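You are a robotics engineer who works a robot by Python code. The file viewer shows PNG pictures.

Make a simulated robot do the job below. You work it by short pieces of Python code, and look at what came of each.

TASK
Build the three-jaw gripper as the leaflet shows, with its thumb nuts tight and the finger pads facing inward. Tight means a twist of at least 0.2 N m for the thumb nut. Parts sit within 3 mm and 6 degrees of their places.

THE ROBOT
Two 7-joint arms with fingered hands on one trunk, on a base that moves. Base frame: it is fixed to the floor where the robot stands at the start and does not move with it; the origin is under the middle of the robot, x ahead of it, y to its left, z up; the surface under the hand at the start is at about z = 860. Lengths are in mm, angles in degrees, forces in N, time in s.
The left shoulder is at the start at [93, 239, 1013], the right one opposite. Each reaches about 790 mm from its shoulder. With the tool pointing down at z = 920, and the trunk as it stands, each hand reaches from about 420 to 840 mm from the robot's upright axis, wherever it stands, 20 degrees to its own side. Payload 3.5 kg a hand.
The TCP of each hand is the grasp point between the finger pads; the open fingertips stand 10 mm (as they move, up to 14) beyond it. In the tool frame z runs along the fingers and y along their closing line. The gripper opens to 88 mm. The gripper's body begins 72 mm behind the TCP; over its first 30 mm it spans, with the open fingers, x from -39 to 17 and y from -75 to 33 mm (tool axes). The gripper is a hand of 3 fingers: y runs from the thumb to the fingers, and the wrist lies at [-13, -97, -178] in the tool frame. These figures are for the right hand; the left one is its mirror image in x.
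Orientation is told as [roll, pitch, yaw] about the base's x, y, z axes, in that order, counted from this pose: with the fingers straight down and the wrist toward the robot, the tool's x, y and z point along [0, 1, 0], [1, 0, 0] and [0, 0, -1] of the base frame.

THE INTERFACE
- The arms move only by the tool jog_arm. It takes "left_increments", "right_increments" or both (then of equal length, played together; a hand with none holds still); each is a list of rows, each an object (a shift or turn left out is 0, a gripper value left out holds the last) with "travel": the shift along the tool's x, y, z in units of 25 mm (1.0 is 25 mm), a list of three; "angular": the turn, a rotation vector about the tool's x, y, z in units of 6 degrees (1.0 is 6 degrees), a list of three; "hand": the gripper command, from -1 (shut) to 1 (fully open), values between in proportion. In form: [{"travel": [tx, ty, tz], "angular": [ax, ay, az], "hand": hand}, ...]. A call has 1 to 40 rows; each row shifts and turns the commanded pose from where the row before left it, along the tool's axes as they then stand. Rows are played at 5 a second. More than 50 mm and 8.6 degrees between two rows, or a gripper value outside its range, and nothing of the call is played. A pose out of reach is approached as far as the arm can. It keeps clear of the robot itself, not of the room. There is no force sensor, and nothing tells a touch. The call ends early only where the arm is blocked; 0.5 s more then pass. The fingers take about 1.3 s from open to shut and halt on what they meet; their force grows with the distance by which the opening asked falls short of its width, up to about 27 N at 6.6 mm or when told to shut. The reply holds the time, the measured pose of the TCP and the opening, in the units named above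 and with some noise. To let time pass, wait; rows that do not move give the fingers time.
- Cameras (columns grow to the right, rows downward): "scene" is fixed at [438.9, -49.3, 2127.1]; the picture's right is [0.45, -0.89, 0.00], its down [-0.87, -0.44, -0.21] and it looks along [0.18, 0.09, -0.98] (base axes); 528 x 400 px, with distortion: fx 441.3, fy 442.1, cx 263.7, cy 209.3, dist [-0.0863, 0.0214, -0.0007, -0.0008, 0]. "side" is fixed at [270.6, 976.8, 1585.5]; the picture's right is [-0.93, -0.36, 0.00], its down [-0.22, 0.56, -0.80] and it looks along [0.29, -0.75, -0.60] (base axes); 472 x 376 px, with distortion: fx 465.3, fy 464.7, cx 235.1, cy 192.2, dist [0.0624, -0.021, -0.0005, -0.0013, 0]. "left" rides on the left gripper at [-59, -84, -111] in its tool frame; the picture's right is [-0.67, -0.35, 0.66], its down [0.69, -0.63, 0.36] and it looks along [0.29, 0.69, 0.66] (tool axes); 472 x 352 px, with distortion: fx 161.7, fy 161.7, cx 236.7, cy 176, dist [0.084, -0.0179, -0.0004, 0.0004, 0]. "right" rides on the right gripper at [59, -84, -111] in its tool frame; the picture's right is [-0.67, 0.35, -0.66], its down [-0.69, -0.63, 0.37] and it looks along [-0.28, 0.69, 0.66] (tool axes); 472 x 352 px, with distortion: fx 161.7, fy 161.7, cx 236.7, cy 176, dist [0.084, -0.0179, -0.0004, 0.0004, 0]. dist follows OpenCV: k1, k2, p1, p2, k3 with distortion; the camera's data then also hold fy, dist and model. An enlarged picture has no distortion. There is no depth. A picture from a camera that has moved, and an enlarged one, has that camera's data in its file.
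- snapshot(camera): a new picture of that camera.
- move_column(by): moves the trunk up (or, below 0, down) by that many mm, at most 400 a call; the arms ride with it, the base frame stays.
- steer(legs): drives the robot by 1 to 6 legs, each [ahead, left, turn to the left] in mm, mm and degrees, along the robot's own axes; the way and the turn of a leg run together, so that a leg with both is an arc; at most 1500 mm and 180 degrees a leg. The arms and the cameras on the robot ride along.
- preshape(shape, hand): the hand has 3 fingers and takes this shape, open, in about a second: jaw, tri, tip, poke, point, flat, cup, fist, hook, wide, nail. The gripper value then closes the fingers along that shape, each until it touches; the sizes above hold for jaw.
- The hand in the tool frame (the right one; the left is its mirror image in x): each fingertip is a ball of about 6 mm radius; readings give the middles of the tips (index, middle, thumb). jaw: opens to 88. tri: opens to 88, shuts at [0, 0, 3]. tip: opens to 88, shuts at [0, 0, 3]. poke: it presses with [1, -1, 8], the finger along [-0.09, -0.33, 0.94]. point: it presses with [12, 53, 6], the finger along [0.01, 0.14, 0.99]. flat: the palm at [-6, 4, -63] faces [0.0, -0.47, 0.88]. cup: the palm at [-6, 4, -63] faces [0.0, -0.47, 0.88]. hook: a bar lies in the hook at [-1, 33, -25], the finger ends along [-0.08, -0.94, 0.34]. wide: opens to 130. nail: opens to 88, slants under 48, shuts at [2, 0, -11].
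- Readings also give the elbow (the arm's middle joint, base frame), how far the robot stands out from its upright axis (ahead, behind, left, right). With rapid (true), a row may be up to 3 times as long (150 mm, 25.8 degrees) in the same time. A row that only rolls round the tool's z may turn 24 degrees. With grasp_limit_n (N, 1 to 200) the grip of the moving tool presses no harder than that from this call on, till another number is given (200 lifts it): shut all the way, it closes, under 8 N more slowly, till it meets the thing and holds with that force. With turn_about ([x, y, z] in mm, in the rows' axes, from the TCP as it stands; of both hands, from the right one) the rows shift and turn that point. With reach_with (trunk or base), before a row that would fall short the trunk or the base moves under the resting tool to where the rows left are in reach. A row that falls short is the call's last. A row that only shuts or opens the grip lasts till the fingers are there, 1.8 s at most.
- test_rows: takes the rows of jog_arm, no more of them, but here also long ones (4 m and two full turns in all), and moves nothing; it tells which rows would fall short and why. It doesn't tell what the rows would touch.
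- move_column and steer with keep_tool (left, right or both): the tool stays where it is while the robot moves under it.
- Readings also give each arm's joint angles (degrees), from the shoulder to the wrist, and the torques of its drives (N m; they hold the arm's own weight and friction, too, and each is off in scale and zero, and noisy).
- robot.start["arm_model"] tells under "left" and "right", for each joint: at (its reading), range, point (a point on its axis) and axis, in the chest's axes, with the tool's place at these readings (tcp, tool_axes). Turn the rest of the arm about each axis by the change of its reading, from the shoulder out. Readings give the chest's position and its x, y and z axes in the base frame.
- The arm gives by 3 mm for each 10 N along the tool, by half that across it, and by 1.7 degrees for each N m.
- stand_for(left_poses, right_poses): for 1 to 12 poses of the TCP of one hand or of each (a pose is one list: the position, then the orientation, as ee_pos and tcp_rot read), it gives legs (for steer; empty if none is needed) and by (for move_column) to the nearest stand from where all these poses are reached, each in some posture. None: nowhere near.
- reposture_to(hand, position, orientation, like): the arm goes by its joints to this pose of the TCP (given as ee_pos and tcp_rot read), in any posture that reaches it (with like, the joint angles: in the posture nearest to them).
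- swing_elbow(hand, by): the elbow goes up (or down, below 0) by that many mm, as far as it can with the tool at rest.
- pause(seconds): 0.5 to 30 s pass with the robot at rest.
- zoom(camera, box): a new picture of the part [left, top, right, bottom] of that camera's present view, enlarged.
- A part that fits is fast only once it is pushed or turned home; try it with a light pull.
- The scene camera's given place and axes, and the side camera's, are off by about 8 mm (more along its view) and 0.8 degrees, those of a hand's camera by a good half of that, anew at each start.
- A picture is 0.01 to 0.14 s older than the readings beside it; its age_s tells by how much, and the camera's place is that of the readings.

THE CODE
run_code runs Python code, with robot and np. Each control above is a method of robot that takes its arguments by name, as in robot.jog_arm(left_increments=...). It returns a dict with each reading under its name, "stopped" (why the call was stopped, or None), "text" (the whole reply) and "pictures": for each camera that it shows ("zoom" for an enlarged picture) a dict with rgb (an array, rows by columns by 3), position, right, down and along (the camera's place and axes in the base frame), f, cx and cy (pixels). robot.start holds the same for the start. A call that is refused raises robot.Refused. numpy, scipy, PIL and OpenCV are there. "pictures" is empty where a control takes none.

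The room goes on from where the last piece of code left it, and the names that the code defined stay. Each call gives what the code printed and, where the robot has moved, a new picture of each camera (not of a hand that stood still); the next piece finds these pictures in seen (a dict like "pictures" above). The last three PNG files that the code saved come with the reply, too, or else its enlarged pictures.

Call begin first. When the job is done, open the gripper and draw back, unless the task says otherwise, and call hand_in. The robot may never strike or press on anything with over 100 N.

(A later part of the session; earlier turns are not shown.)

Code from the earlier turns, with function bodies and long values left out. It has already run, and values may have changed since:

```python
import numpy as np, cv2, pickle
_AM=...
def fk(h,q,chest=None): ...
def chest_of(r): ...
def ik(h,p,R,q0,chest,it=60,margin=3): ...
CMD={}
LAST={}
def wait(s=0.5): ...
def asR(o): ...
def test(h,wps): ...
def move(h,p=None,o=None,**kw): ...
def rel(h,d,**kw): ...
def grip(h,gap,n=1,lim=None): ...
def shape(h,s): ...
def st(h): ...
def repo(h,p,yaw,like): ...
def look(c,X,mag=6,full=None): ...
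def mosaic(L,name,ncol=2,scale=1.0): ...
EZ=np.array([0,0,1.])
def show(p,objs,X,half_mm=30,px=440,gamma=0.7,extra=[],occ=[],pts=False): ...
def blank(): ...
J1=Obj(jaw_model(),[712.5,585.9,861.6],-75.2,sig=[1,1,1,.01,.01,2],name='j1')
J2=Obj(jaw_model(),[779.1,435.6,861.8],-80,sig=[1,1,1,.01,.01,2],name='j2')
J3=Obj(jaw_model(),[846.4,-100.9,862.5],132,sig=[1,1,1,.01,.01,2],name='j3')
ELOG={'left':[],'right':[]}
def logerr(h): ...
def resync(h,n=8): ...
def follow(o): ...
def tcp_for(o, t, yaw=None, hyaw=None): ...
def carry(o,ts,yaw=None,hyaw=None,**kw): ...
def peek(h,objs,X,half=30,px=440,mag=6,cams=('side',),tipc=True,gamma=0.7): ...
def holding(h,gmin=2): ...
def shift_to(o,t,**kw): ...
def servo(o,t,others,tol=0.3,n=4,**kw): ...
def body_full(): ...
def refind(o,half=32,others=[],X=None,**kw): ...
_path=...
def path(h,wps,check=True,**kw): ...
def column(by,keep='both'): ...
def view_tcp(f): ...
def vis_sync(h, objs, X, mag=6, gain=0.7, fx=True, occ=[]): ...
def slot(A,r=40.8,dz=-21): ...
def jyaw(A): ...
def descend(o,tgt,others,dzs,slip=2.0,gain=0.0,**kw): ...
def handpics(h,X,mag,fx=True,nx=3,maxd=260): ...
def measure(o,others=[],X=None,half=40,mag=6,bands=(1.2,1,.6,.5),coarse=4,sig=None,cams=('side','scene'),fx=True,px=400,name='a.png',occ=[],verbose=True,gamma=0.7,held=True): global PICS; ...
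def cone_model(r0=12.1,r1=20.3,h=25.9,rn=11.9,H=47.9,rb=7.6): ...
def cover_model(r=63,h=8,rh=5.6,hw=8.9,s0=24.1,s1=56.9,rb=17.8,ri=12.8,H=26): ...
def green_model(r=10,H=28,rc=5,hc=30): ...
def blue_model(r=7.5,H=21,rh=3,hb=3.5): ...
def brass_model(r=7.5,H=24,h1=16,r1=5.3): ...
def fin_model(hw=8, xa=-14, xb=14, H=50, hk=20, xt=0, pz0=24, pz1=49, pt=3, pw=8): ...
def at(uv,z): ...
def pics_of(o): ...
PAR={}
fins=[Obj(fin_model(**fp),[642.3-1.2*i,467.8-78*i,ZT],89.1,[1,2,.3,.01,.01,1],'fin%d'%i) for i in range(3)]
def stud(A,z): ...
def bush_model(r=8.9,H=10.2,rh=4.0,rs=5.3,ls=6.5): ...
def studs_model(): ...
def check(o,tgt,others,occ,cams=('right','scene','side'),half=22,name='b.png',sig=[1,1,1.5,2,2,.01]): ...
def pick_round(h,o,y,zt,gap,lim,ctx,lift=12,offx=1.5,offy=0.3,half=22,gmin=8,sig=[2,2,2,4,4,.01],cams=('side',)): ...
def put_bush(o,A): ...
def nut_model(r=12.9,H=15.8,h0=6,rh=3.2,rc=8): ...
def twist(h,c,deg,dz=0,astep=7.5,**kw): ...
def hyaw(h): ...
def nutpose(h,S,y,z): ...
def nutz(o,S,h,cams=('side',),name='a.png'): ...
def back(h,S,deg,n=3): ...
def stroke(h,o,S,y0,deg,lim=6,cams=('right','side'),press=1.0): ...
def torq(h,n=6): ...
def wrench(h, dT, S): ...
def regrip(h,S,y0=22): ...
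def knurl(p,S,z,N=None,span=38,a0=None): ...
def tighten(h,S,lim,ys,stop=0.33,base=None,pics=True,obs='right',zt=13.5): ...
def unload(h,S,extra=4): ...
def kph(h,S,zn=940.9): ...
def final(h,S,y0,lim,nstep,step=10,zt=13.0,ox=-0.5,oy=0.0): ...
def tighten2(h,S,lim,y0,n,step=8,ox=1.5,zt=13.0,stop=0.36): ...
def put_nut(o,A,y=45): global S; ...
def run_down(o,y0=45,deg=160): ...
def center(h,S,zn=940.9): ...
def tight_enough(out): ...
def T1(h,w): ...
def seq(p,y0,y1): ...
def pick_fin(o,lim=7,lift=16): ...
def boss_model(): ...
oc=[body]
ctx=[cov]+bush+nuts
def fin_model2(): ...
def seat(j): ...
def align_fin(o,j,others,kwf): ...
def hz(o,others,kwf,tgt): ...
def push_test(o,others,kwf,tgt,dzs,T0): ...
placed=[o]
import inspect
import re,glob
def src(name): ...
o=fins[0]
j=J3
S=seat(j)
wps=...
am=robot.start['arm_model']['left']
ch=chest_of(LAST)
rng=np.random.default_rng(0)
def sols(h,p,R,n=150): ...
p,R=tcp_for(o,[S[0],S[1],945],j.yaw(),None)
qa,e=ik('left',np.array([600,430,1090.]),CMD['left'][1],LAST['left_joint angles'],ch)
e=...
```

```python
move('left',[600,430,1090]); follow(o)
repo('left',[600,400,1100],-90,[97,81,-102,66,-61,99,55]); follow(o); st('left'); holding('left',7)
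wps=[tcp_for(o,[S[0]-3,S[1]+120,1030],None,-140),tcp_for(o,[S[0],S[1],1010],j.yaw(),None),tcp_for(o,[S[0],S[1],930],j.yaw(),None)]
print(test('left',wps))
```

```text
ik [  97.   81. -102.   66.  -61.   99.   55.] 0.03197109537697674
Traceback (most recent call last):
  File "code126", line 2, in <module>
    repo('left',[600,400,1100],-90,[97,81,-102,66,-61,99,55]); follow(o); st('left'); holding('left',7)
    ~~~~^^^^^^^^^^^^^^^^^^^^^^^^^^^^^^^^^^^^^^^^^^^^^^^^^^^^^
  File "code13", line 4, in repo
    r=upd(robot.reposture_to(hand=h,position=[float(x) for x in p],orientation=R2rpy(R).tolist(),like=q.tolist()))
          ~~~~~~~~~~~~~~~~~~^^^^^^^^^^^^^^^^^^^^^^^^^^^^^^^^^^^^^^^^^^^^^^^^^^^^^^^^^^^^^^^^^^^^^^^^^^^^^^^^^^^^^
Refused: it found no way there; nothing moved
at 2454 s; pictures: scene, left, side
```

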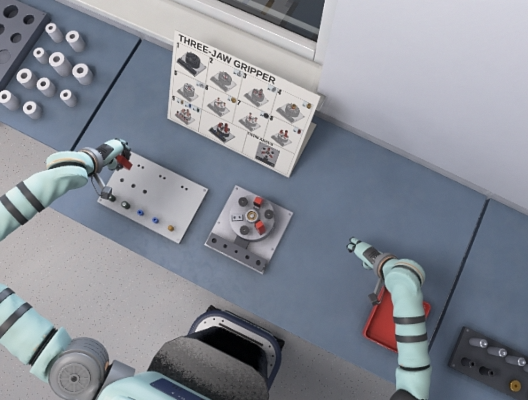

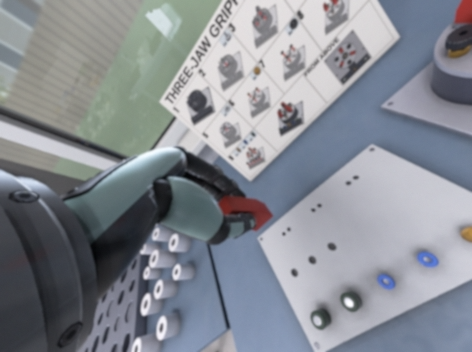

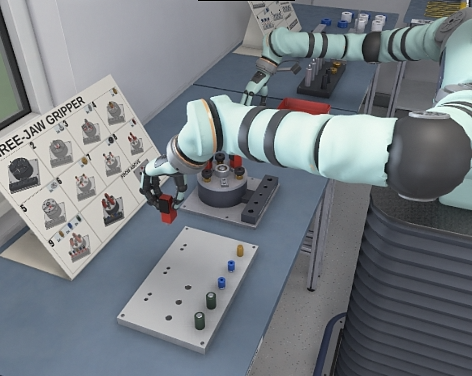

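```python
st('left'); ch=chest_of(LAST); qa=np.array(LAST['left_joint angles'])
p0,R0,_,_=fk('left',qa,ch); print(p0-CMD['left'][0])
qb,e=ik('left',np.array([600,400,1100.]),asR(-90),[97,81,-102,66,-61,99,55],ch)
wps=[fk('left',qa+(qb-qa)*s,ch)[:2] for s in np.linspace(0,1,13)[1:]]
print(test('left',wps+[tcp_for(o,[S[0],S[1],1010],j.yaw(),None)]))
for yw in (-30,-45,-60,-75):
    for pos in ([600,430,1100],[640,450,1020]):
        q1,e1=ik('left',np.array(pos,float),asR(yw),[95,91,-99,78,-57,76,90],ch)
        q2,e2=ik('left',np.array(pos,float),asR(yw),qa,ch)
        print(yw,pos,q1.round(0),round(e1,1),q2.round(0),round(e2,1))
```

```text
left pos [ 601.4  428.7 1091.4] rpy [-0.2 -0.1 -1.4] err [ 1.4  -1.3   1.4  -0.2  -0.1  -0.25] gap 14.4 tips [[-3.8, 11.9, 2.1], [9.4, 13.6, 2.2], [-1.3, -13.9, 1.5]] q [101, 102, -103, 106, 102, -51, 41]
[-2.11 -3.21  4.2 ]
every row is in reach
left fingertips at the last pose, as now bent (base frame): [[606.0, 128.0, 1042.0], [612.0, 116.0, 1042.0], [631.0, 137.0, 1043.0]]
-30 [600, 430, 1100] [  99.   99. -103.   93.  -68.   53.  135.] 0.1 [ 97.  99. -99.  93. 140. -54. -16.] 0.1
-30 [640, 450, 1020] [  88.   88. -104.   79.  -54.   44.  123.] 0.0 [ 83.  88. -96.  79. 146. -46. -31.] 0.1
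-45 [600, 430, 1100] [  96.   96. -100.   85.  -59.   64.  110.] 0.0 [ 94.  96. -97.  85. 155. -64. -35.] 0.0
-45 [640, 450, 1020] [  85.   84. -100.   70.  -49.   59.   98.] 0.0 [ 80.  84. -93.  70. 159. -60. -48.] 0.0
-60 [600, 430, 1100] [ 95.  91. -99.  77. -57.  77.  87.] 0.1 [ 80.  91. -79.  77. 161. -81. -43.] 0.2
-60 [640, 450, 1020] [  84.   79. -100.   59.  -49.   75.   75.] 0.0 [ 71.  78. -76.  59. 161. -81. -54.] 0.1
-75 [600, 430, 1100] [ 94.  85. -99.  67. -59.  92.  67.] 0.0 [  66.   82.  -53.   67.  161. -104.  -43.] 0.1
-75 [640, 450, 1020] [  84.   71. -100.   46.  -53.   94.   54.] 0.1 [  68.   70.  -63.   46.  161. -103.  -57.] 0.0
at 2454 s; pictures: scene, side
```

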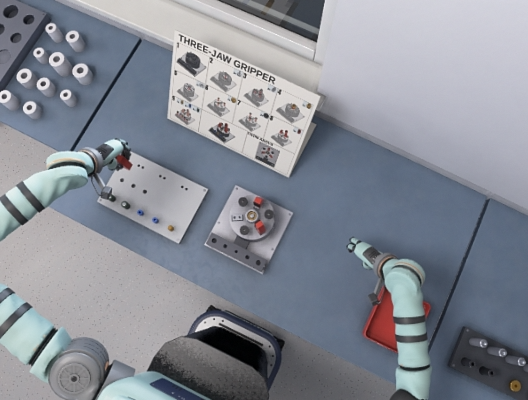

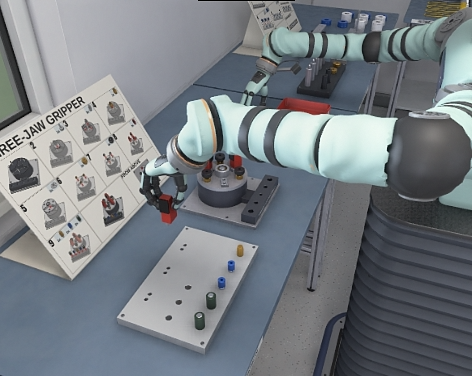

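```python
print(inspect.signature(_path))
path('left',wps,step=15,astep=4); follow(o); logerr('left'); st('left'); holding('left',7)
wps2=[tcp_for(o,[S[0]-3,S[1]+120,1030],None,-140),tcp_for(o,[S[0],S[1],1010],j.yaw(),None),tcp_for(o,[S[0],S[1],930],j.yaw(),None)]
print(test('left',wps2))
```

```text
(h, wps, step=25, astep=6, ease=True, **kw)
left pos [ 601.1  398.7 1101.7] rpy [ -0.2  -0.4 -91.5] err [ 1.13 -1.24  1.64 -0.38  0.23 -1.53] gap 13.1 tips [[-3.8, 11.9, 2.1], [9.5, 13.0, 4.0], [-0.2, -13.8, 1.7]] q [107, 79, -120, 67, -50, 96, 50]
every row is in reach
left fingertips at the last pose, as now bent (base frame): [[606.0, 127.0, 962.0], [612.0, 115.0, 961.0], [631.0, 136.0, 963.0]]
at 2468 s; pictures: scene, left, side
```

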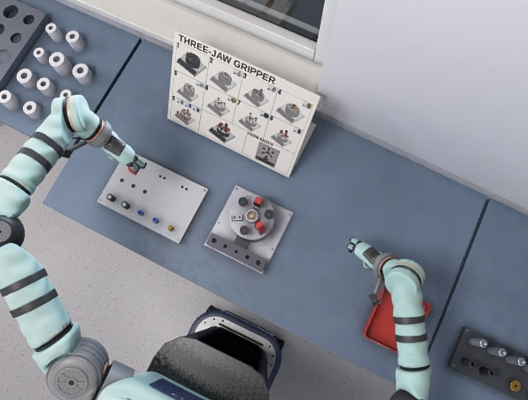

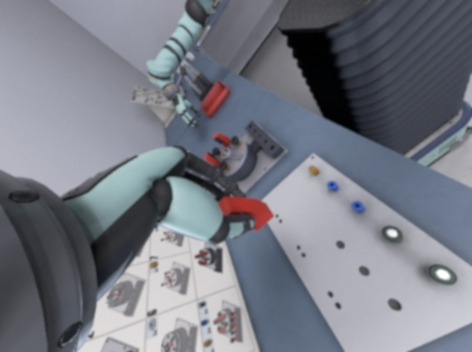

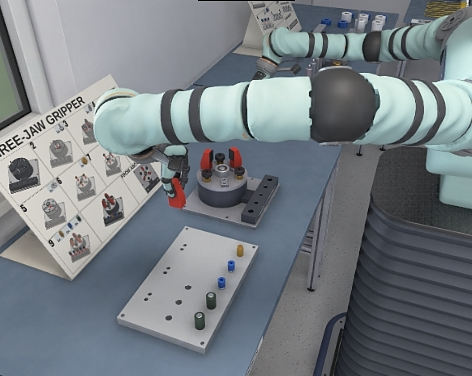

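```python
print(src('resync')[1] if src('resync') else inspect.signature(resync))
resync('left'); follow(o); logerr('left')
path('left',[tcp_for(o,[S[0]-3,S[1]+120,1030],None,-140),tcp_for(o,[S[0],S[1],1010],j.yaw(),None)]); follow(o); logerr('left'); st('left')
others=[J1,J2,J3]+ctx+placed
kwf=dict(half=30,mag=4,cams=('right','side','scene'))
measure(o,others,occ=oc,X=o.w([0,0,10]),**kwf); print(o,o.hp)
```

```text
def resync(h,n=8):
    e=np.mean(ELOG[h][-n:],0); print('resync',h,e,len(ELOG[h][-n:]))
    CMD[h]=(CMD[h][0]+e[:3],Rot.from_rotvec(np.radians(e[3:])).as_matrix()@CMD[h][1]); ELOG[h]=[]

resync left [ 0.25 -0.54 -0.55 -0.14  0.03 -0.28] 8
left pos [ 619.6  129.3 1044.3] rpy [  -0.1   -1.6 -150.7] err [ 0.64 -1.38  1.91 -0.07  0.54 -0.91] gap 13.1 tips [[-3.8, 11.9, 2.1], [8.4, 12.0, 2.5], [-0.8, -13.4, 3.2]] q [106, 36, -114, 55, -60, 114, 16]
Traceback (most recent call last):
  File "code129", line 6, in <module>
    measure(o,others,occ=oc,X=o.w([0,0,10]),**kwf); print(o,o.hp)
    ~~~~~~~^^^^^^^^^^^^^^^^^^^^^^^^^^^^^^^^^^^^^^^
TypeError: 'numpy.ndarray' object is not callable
at 2473 s; pictures: scene, left, side
```

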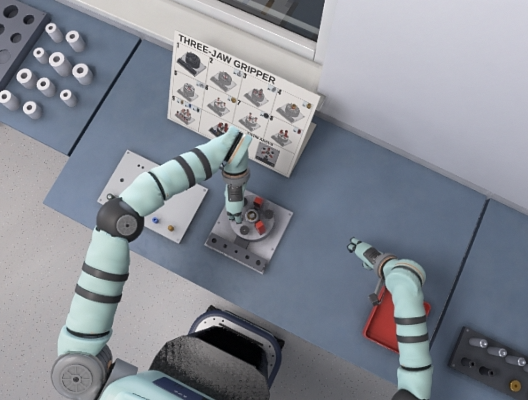

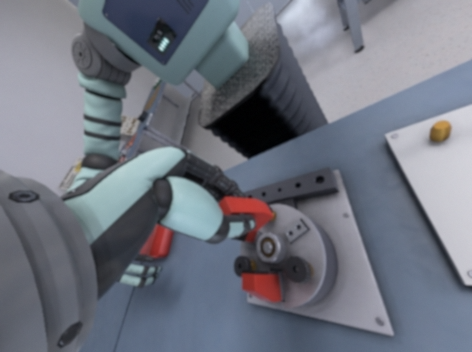

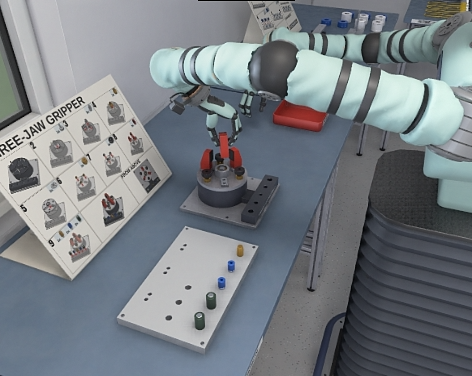

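```python
import types
names=set()
for f in glob.glob('lib*.py'):
    names|=set(re.findall(r'^def (\w+)',open(f).read(),re.M))
bad=[n for n in names if not callable(globals().get(n))]; print(bad)
for n in bad:
    s_=src(n); print(s_); exec(s_[1],globals())
```

```text
['cam']
('lib5.py', "def cam(p,cal=None):\n    if '_Rt' not in p: p['_Rt']=camRt(p)\n    R,t=p['_Rt']; d=(cal or CAL)[p['cam']]\n    R,t=R@Rot.from_rotvec(np.radians(d[3:6])).as_matrix(),t+R@d[:3]\n    v=p.get('view')\n    if v is not None:\n        Q=Rot.from_rotvec(np.radians(v['d'][3:])).as_matrix(); R,t=Q@R,Q@(t-v['tcp'])+v['tcp']+v['d'][:3]\n    return R,t\n")
at 2473 s; pictures: none, as the robot has not moved
```

```python
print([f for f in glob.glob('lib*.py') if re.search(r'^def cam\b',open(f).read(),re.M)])
ELOG['left']=ELOG['left'][-1:]
for i in range(3): wait(0.5); logerr('left')
resync('left'); follow(o)
o.sig=[2,2,2,3,3,3]
measure(o,others,occ=oc,X=o.w([0,0,10]),**kwf); print(o,o.hp)
```

```text
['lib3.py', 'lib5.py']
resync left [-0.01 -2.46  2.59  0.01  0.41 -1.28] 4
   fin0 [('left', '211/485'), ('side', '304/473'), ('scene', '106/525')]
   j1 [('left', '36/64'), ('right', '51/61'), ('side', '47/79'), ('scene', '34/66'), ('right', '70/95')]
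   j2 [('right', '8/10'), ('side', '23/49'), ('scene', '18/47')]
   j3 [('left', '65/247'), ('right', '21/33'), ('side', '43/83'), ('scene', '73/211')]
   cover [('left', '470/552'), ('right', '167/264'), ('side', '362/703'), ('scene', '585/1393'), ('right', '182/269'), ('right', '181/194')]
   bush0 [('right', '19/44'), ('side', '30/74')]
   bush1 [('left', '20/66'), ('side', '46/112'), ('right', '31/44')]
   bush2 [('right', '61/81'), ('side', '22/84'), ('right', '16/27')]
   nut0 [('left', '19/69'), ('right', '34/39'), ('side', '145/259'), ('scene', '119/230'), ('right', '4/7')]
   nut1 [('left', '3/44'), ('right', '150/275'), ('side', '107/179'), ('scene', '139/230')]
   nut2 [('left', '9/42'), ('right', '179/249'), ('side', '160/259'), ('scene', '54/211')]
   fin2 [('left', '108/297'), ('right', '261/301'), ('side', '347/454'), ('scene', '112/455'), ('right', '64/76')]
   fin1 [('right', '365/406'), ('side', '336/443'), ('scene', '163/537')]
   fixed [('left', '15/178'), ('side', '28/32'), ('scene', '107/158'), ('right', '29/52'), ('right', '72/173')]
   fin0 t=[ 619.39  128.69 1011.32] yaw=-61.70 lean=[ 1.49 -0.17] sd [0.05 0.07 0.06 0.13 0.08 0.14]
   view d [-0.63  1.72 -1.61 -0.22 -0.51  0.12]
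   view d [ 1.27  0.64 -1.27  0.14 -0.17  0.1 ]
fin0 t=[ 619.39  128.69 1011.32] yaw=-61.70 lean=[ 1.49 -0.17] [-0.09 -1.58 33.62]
at 2475 s; pictures: scene, side, a.png
```

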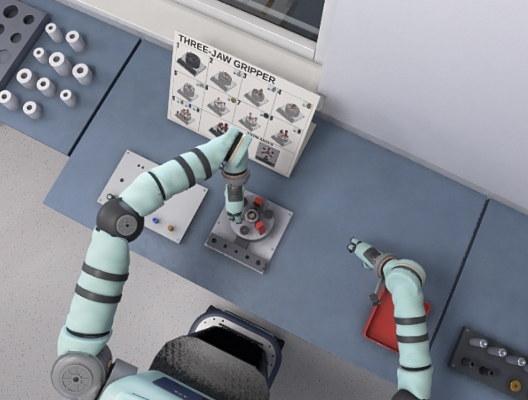

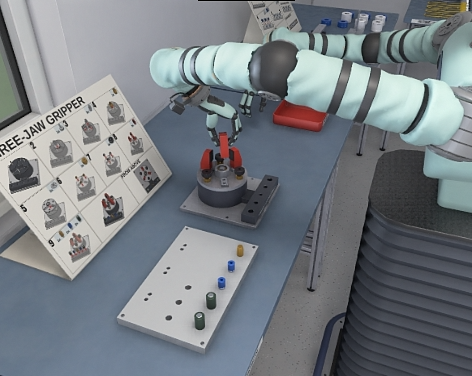

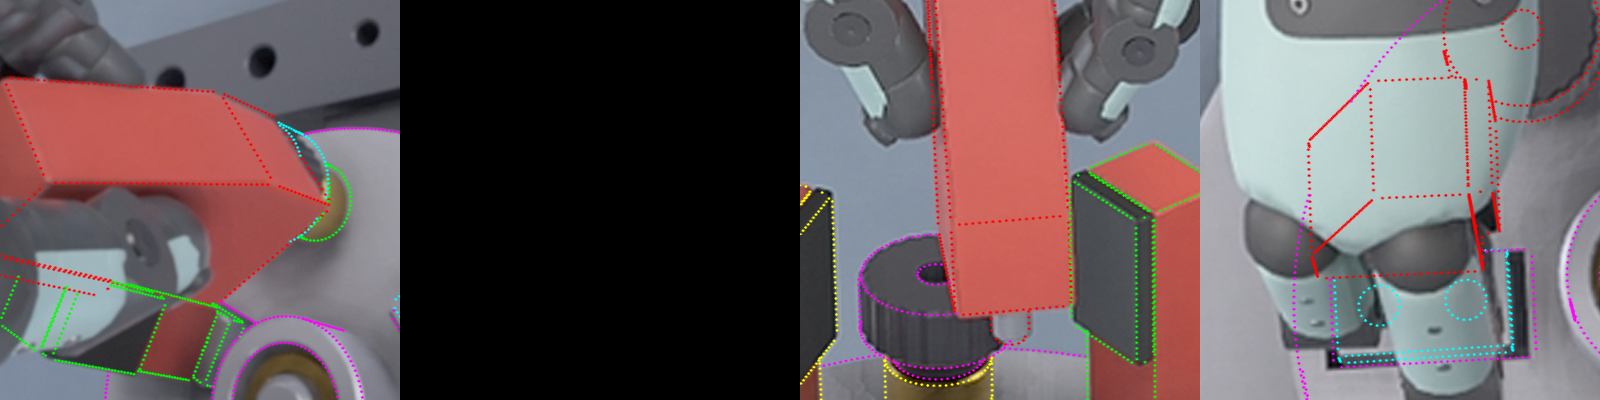

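```python
kwf=dict(half=30,mag=4,cams=('right','side'))
carry(o,[seat(j)+30*EZ],yaw=j.yaw(),step=8)
measure(o,others,occ=oc,verbose=False,X=o.w([0,0,-10]),**kwf); print(o,o.hp,j); st('left')
```

```text
fin0 t=[621.29 130.93 966.91] yaw=-61.71 lean=[-0.46 -0.53] [ 1.27 -2.65 33.73] j3 t=[619.7  131.61 902.11] yaw=-60.61 lean=[ 0. -0.]
left pos [ 619.5  131.7 1000.8] rpy [   0.9    0.2 -150.2] err [ 1.1   0.48  0.16  0.1  -0.44 -0.2 ] gap 13.2 tips [[-3.8, 11.9, 2.1], [9.6, 13.5, 3.0], [0.9, -14.4, 3.3]] q [102, 37, -113, 57, -59, 106, 20]
at 2478 s; pictures: scene, left, side, a.png
```

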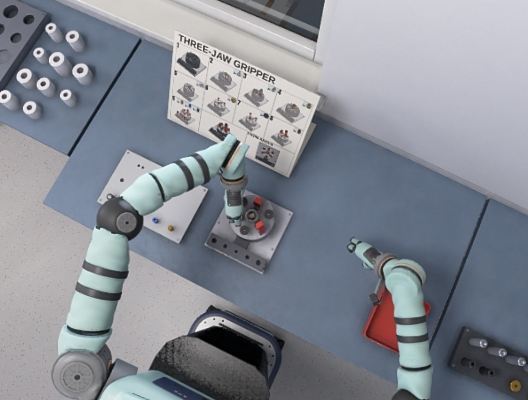

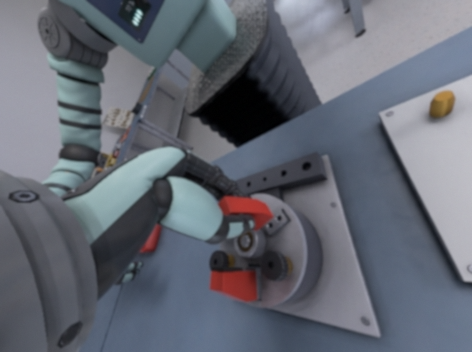

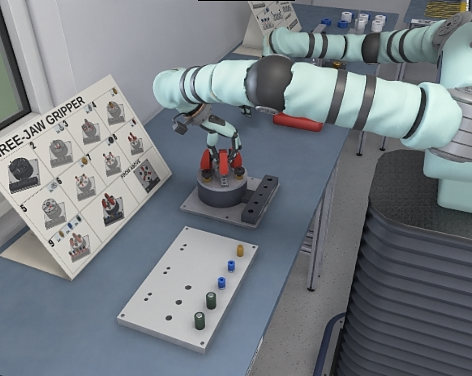

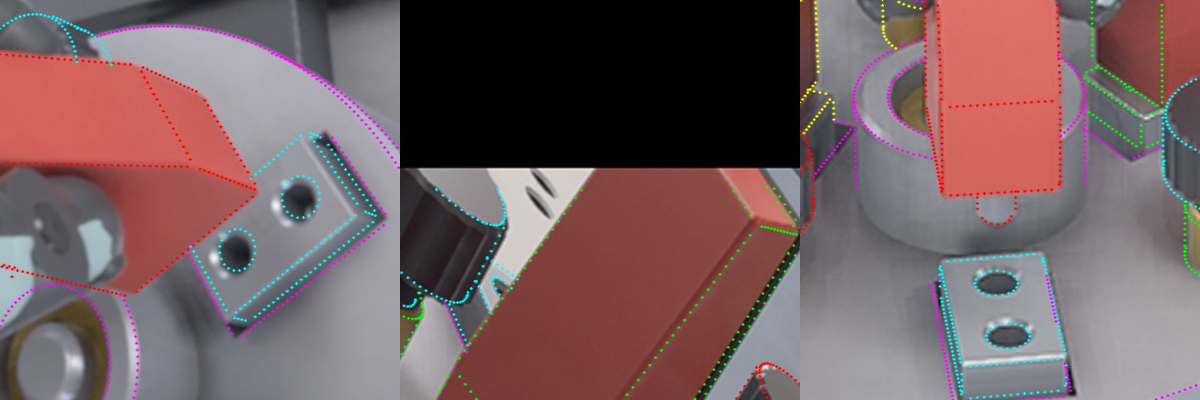

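```python
kwf=dict(half=30,mag=4,cams=('side',))
j.sig=[.3,.3,.1,.01,.01,.3]
measure(o,others,occ=oc,verbose=False,X=o.w([0,0,-10]),**kwf); print(o,j)
align_fin(o,j,others,kwf); st('left')
```

```text
fin0 t=[621.13 131.48 967.14] yaw=-60.08 lean=[-0.74 -0.35] j3 t=[620.14 130.75 901.75] yaw=-60.50 lean=[0. 0.]
fin0 t=[620.02 130.8  951.4 ] yaw=-60.30 lean=[ 0.42 -0.32] j3 t=[620.12 130.57 901.6 ] yaw=-60.36 lean=[0. 0.]
fin0 t=[620.75 131.54 948.83] yaw=-60.37 lean=[-0.17 -0.28] j3 t=[620.28 130.48 901.39] yaw=-60.30 lean=[0. 0.]
  pins off [-0.44 -0.16  0.89] yaw err -0.1 lean [-0.1  -0.16]
  pins off [-0.72  1.67  1.06] yaw err 3.2 lean [ 1.14 -1.04]
  pins off [-0.01  0.38  1.59] yaw err 2.6 lean [ 1.02 -1.25]
left pos [620.7 131.  980.7] rpy [   1.2   -0.7 -150.2] err [ 2.48  2.7   0.01  0.06 -0.13  0.28] gap 11.0 tips [[-3.8, 13.3, 3.2], [9.5, 14.0, 3.7], [-1.6, -12.9, 2.2]] q [100, 35, -113, 55, -59, 105, 19]
at 2485 s; pictures: scene, left, side, a.png
```

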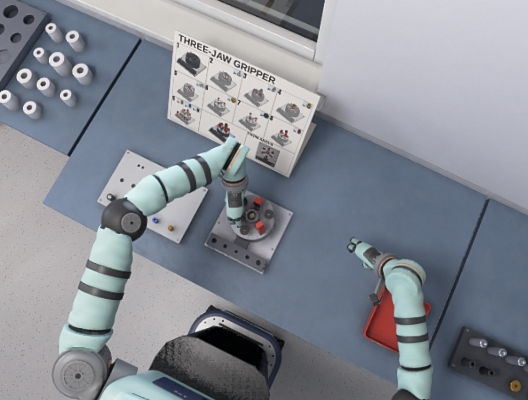

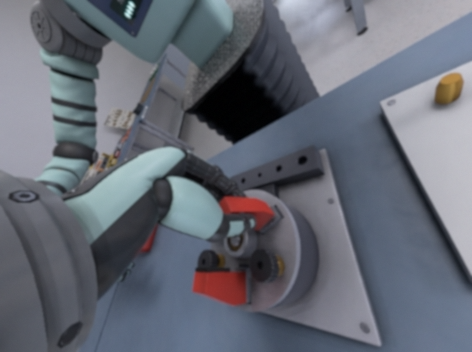

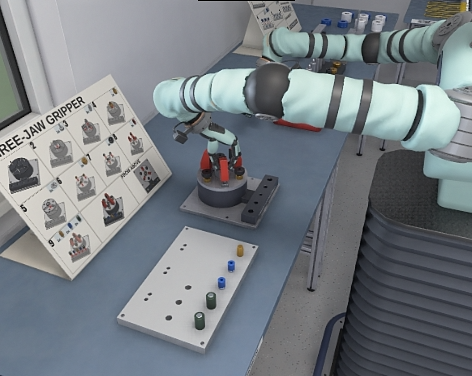

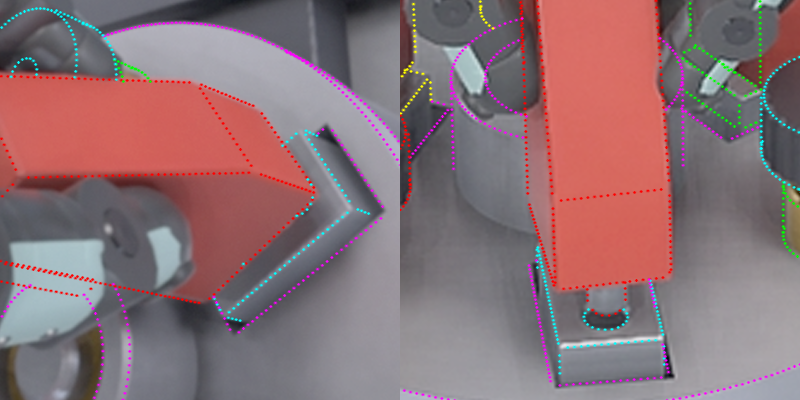

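```python
rel('left',[0,0,2]); follow(o)
for i in range(2):
    measure(o,others,occ=oc,verbose=False,**kwf); print(o,j,o.hp); st('left')
align_fin(o,j,others,kwf); st('left')
```

```text
fin0 t=[621.23 129.93 948.12] yaw=-60.92 lean=[ 0.41 -2.21] j3 t=[620.33 130.32 901.03] yaw=-60.47 lean=[-0.  0.] [-0.65 -4.05 34.49]
left pos [620.5 130.6 983.3] rpy [   1.2   -0.7 -150.2] err [ 2.28  2.3   0.61  0.06 -0.13  0.28] gap 11.8 tips [[-4.6, 11.7, 2.8], [9.4, 12.2, 4.7], [1.3, -14.1, 3.6]] q [100, 35, -113, 55, -59, 105, 19]
fin0 t=[621.28 129.88 948.14] yaw=-60.98 lean=[ 0.37 -2.12] j3 t=[620.35 130.27 900.94] yaw=-60.46 lean=[0. 0.] [-0.59 -4.07 34.47]
left pos [620.6 130.7 983.3] rpy [   1.2   -0.7 -150.2] err [ 2.38  2.4   0.61  0.06 -0.13  0.28] gap 12.1 tips [[-4.6, 11.7, 2.8], [9.4, 12.2, 4.7], [1.3, -14.1, 3.6]] q [100, 35, -113, 55, -59, 105, 19]
fin0 t=[619.96 129.08 951.64] yaw=-60.74 lean=[-0.71  1.85] j3 t=[620.34 130.21 900.86] yaw=-60.62 lean=[0. 0.]
fin0 t=[620.07 130.15 948.62] yaw=-58.82 lean=[0.05 0.35] j3 t=[620.31 130.21 900.84] yaw=-60.55 lean=[0. 0.]
  pins off [0.61 0.33 0.58] yaw err 1.8 lean [0.21 0.22]
  pins off [-1.15 -0.31  1.53] yaw err 1.8 lean [0.07 0.37]
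  pins off [ 0.33 -0.01  0.8 ] yaw err 1.8 lean [0.15 0.33]
left pos [620.7 132.4 980.1] rpy [   1.6   -1.3 -149.8] err [ 2.08  2.49  0.63 -0.32 -0.14  0.02] gap 13.5 tips [[-5.1, 12.8, 2.8], [8.3, 13.4, 3.2], [0.6, -12.9, 2.9]] q [99, 35, -112, 55, -58, 105, 18]
at 2492 s; pictures: scene, side, a.png
```

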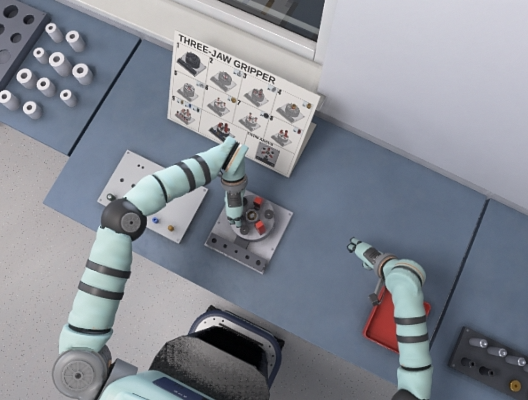

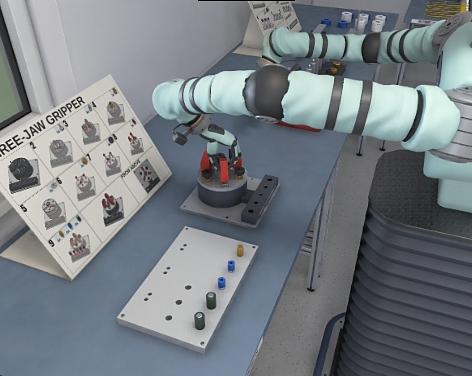

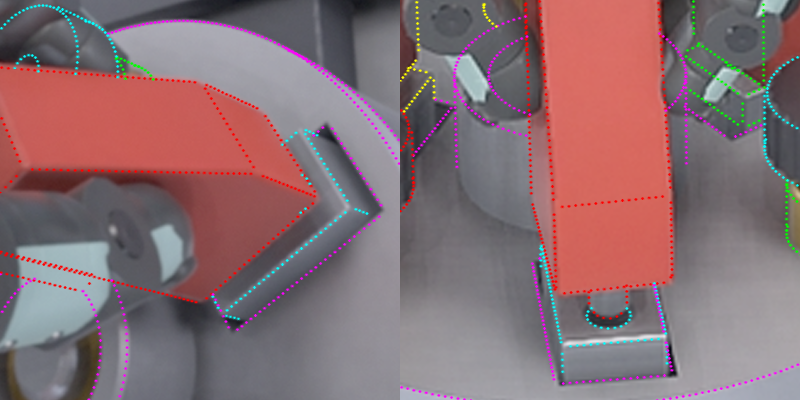

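```python
j.t=np.array([619.9,131.2,901.9]); j.sig=[.5,.5,.01,.01,.01,.1]
measure(o,others,occ=oc,verbose=False,**kwf); print(o,j)
j.sig=None
carry(o,[seat(j)+10.3*EZ],yaw=j.yaw(),step=3); measure(o,others,occ=oc,verbose=False,**kwf); print(o, o.w([0,0,-9])-seat(j))
d=o.w([0,0,-9])-seat(j); rel('left',[-0.7*d[0],-0.7*d[1],0]); follow(o)
ok=descend(o,seat(j),others,[2,2,2.5,2.5,1.5],gain=0.4,slip=2,occ=oc,**kwf); print(ok,j); st('left')
```

```text
fin0 t=[620.64 130.26 945.67] yaw=-59.03 lean=[0.12 0.27] j3 t=[620.08 130.64 901.9 ] yaw=-60.75 lean=[0. 0.]
fin0 t=[619.47 130.67 947.35] yaw=-60.56 lean=[-0.13 -0.28] [-0.59  0.08  1.55]
  down: off [-0.06 -0.1   8.88] lean [-0.04 -0.26] yaw -60.8 hp [-0.2  -2.26 33.18] gap 13.5
  down: off [-0.03  0.53  7.17] lean [-0.05 -0.4 ] yaw -60.6 hp [-0.72 -2.52 32.88] gap 13.5
  down: off [0.26 0.07 4.19] lean [ 1.08 -1.29] yaw -61.9 hp [-0.38 -2.67 33.35] gap 11.4
  down: off [0.16 0.07 2.11] lean [ 1.74 -0.75] yaw -61.6 hp [-0.4  -2.68 32.94] gap 11.4
  down: off [ 0.23 -0.3   0.64] lean [0.65 0.09] yaw -61.5 hp [-0.03 -2.64 32.91] gap 12.9
True j3 t=[620.08 130.64 901.9 ] yaw=-60.75 lean=[0. 0.]
left pos [620.5 131.4 971.6] rpy [   1.1   -0.8 -151.6] err [ 2.15  1.49  1.2   0.08 -0.21 -0.07] gap 12.9 tips [[-4.4, 12.8, 3.3], [8.7, 13.0, 3.1], [0.6, -13.5, 3.0]] q [99, 34, -113, 54, -60, 106, 16]
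at 2500 s; pictures: scene, left, side, a.png
```

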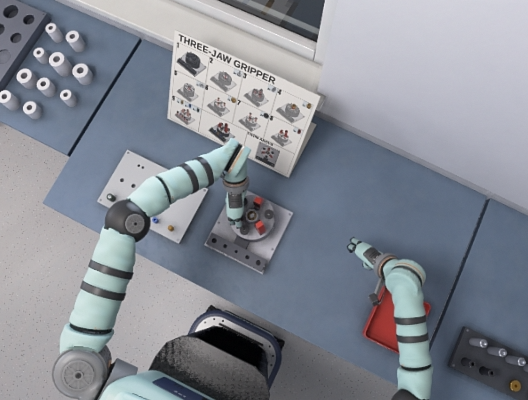

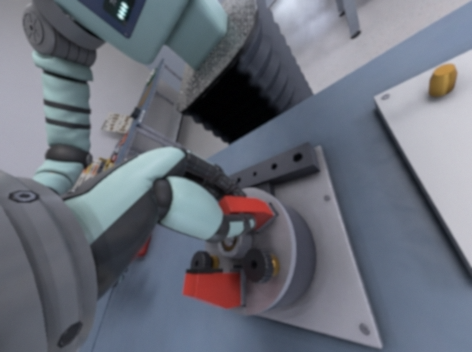

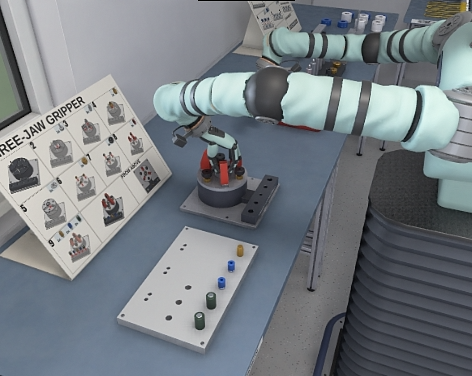

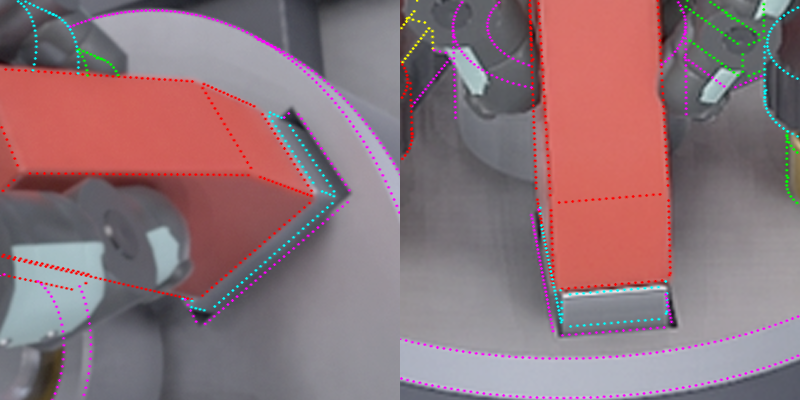

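```python
rel('left',[0,0,0.7]); T0=torq('left',4); grip('left',0,lim=14,n=2)
push_test(o,others,kwf,seat(j),[-2,-1.5,-1.5,-1.5,-1,3,3,2,2,1.5],T0); st('left')
```

```text
dz -2.0 F [ 0.9  0.1 -3.7] off [0.1  0.11 0.16] hp [-0.44 -2.7  32.09] gap 11.1
  dz -1.5 F [ 0.2  0.5 -7.4] off [-0.12  0.22  0.22] hp [-0.61 -2.51 30.53] gap 11.2
  dz -1.5 F [ 1.4  1.  -8.7] off [-0.17  0.38  0.39] hp [-0.75 -2.51 28.85] gap 11.3
  dz -1.5 F [  1.6  -1.7 -11.8] off [-0.33  0.54  0.71] hp [-0.93 -2.4  27.03] gap 11.3
  dz -1.0 F [  1.3  -1.7 -12.3] off [-0.19  0.6   0.74] hp [-0.91 -2.53 26.  ] gap 11.3
  dz 3.0 F [-0.5  0.2 -8.8] off [-0.24  0.48  0.56] hp [-0.88 -2.5  29.18] gap 10.8
  dz 3.0 F [ 0.3  1.4 -3.5] off [-0.11  0.39  0.47] hp [-0.79 -2.64 32.28] gap 11.0
  dz 2.0 F [0.2 1.3 0.7] off [-0.15  0.61  0.08] hp [-1.04 -2.75 34.65] gap 11.5
  dz 2.0 F [0.3 2.1 4.5] off [-0.04  0.6   1.05] hp [-1.   -2.86 35.68] gap 12.0
  dz 1.5 F [0.3 2.8 9.1] off [0.15 0.27 1.08] hp [-0.64 -2.91 37.16] gap 11.3
left pos [619.5 130.9 971.9] rpy [   1.1   -0.9 -151.6] err [ 1.15  0.99 -3.2   0.04 -0.12 -0.07] gap 11.3 tips [[-6.2, 12.2, 3.1], [8.1, 11.7, 4.4], [-1.2, -12.7, 2.7]] q [99, 34, -113, 54, -60, 106, 17]
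at 2525 s; pictures: scene, side, a.png
```

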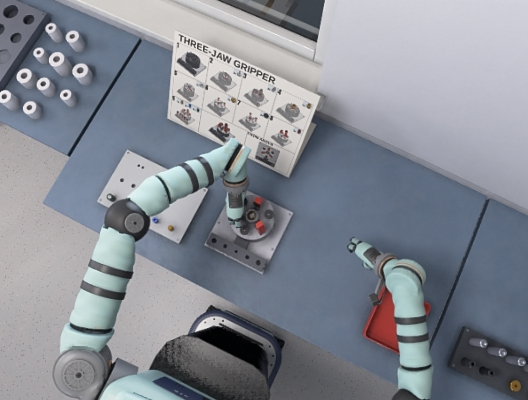

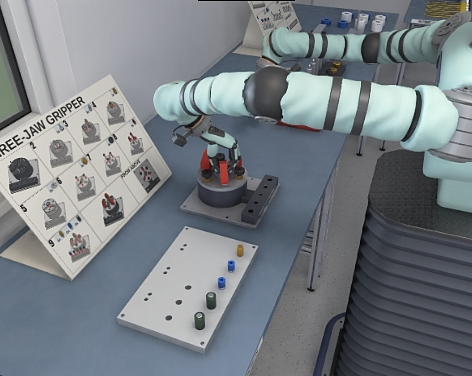

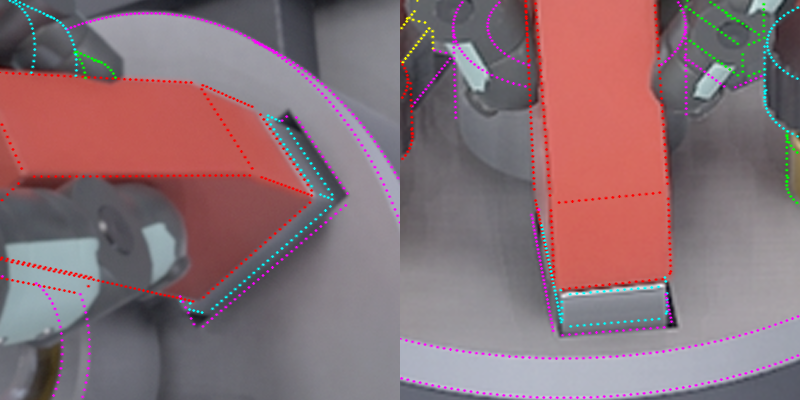

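```python
rel('left',[0,0,-4.0]); grip('left',28,lim=7); wait(0.5)
rel('left',[0,0,30],step=5); rel('left',[0,0,45],step=10); st('left')
move('left',[620,230,1060],-140)
o.t=seat(j)+0.5*EZ; o.sig=[1,1,1,1,1,1]
measure(o,others,occ=oc,held=False,half=35,cams=('left','side','scene'),verbose=False,X=o.w([0,0,15])); print(o,o.t-seat(j))
o.sig=None; placed.append(o)
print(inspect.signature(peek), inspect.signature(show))
```

```text
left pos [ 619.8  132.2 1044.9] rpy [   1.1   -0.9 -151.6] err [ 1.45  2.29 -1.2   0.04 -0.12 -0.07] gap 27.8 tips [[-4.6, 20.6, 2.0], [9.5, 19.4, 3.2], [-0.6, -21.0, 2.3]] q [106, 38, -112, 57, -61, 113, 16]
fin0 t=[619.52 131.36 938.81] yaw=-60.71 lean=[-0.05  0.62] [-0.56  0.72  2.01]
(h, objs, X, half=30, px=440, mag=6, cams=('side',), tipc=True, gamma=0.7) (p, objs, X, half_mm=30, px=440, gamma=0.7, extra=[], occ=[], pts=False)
at 2533 s; pictures: scene, left, side, a.png
```

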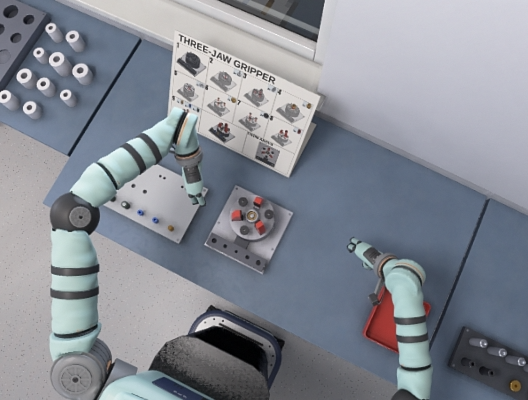

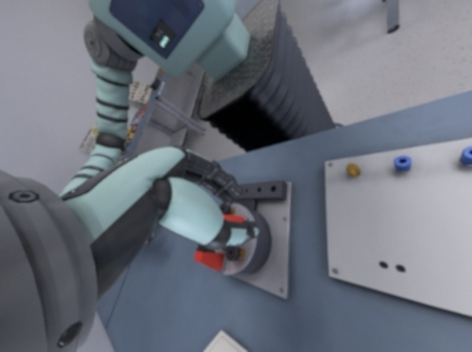

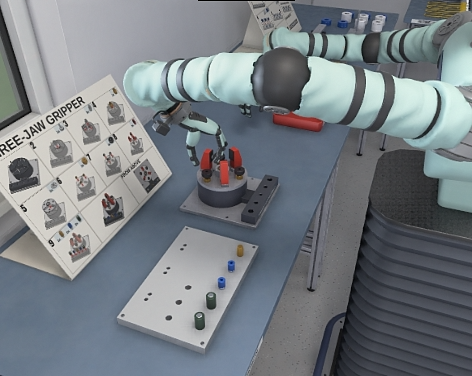

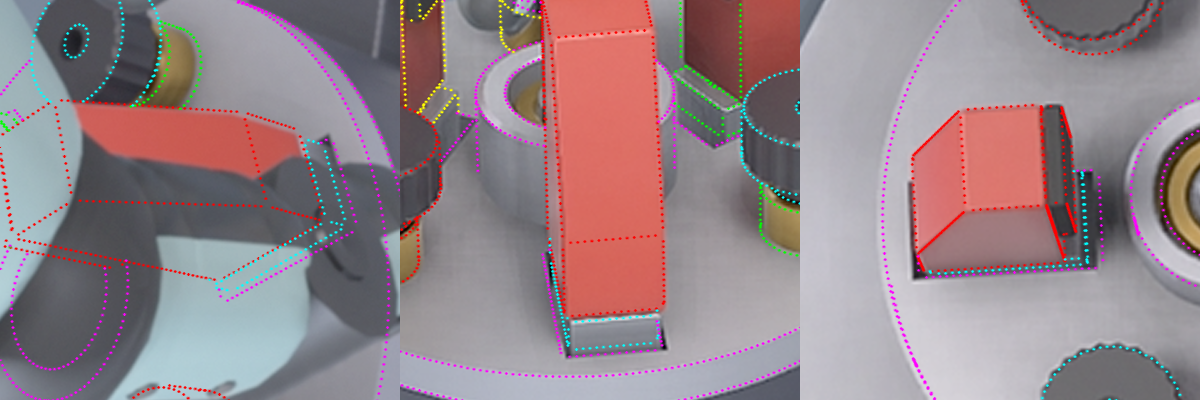

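```python
P=[look('side',seat(J3)),look('scene',seat(J3))]
mosaic([show(P[0],[],seat(J3)+np.array([-6,10,0]),14,600),show(P[0],[],seat(J1),16,600),show(P[0],[],seat(J2),16,600)],'a.png',3); blank()
```

```text
at 2533 s; pictures: a.png, z.png
```

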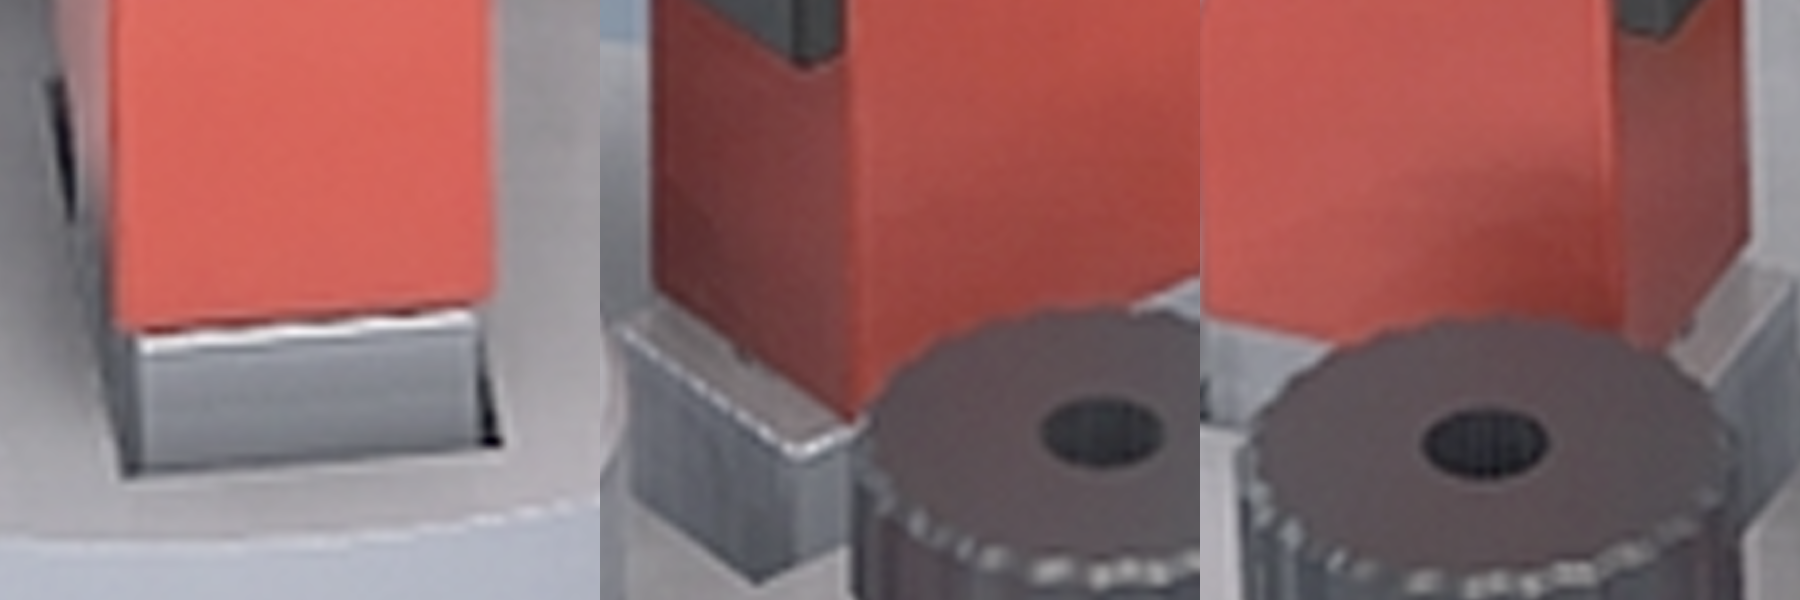

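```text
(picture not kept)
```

```python
print(PAR.keys(), PAR.get('fin'))
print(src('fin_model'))
for f in placed: print(f, f.w([4,0,50.5]))
shape('left','poke'); st('left')
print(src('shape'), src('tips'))
```

```text
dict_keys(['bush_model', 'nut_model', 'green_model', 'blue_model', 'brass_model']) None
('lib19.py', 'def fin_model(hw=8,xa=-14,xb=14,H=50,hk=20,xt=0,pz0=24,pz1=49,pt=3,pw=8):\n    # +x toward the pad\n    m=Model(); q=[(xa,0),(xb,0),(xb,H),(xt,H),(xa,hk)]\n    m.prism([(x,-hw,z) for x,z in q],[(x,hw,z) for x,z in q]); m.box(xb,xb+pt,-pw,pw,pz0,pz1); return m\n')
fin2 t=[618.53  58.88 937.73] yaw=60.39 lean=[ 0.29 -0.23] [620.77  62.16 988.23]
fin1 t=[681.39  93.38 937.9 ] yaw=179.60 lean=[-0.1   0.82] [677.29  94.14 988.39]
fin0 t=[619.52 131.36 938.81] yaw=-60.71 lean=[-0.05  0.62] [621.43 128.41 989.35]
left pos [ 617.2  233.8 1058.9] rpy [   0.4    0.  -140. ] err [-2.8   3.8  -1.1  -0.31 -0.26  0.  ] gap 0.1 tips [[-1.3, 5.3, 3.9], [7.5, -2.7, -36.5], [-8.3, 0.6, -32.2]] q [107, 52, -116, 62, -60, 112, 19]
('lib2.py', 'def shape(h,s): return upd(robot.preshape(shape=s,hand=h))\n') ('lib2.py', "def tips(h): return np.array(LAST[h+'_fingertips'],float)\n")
at 2535 s; pictures: scene, left, side
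```

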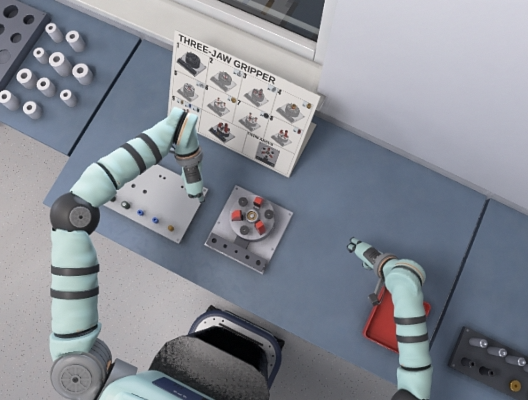

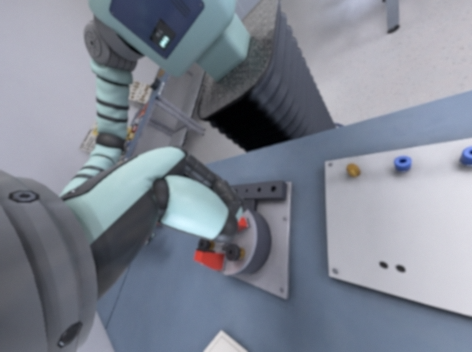

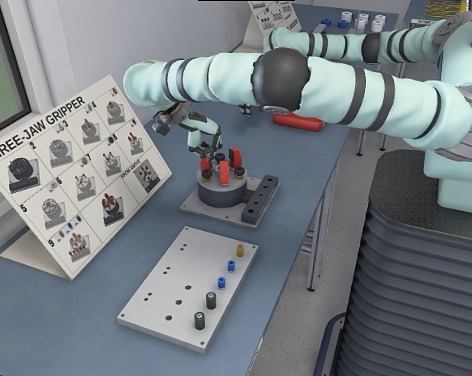

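```python
ELOG['left']=[]
for i in range(3): wait(0.5); logerr('left')
resync('left')
others=[J1,J2,J3]+ctx+placed
PK=np.array([-1.2,4.0,9.9])
def over(f,dz,yw): return f.w([4.5,0,50.5])+dz*EZ-asR(yw)@PK
f=fins[0]; yw=-140
path('left',[(over(f,45,yw),yw),(over(f,10,yw),yw)]); logerr('left')
p=vis_sync('left',others,f.w([0,0,20]),mag=3,gain=1.0,occ=oc)
move('left',over(f,4,yw),yw,step=4); st('left')
peek('left',others,f.w([4,0,50]),half=25,mag=4,cams=('side',))
```

```text
resync left [-2.9   3.7  -1.03 -0.24 -0.33 -0.  ] 3
   j1 [('left', '20/83')]
   j2 [('left', '12/62')]
   j3 [('left', '40/135')]
   cover [('left', '347/819')]
   bush0 [('left', '14/34')]
   bush1 [('left', '0/37')]
   bush2 [('left', '15/67')]
   nut0 [('left', '83/170')]
   nut1 [('left', '27/173')]
   nut2 [('left', '106/185')]
   fin2 [('left', '112/479')]
   fin1 [('left', '164/363')]
   fin0 [('left', '245/485')]
   fixed [('left', '67/294')]
   view d [ 0.56  1.54  0.6  -0.05 -0.46  0.39]
   true-cmd [-1.65  0.6   1.67] reading-cmd [ 3.4  -1.34  1.86  0.01  0.14 -0.1 ]
left pos [ 629.   128.1 1001.9] rpy [  -0.1   -0.1 -140.1] err [ 3.4  -1.44 -1.34  0.01  0.14 -0.1 ] gap 0.1 tips [[-2.0, 0.4, 2.1], [6.7, -2.6, -39.9], [-5.7, -2.7, -33.7]] q [101, 37, -111, 55, -57, 103, 29]
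at 2541 s; pictures: scene, left, side, 6708_zoom.png, 6712_zoom.png, 6714_zoom.png
```

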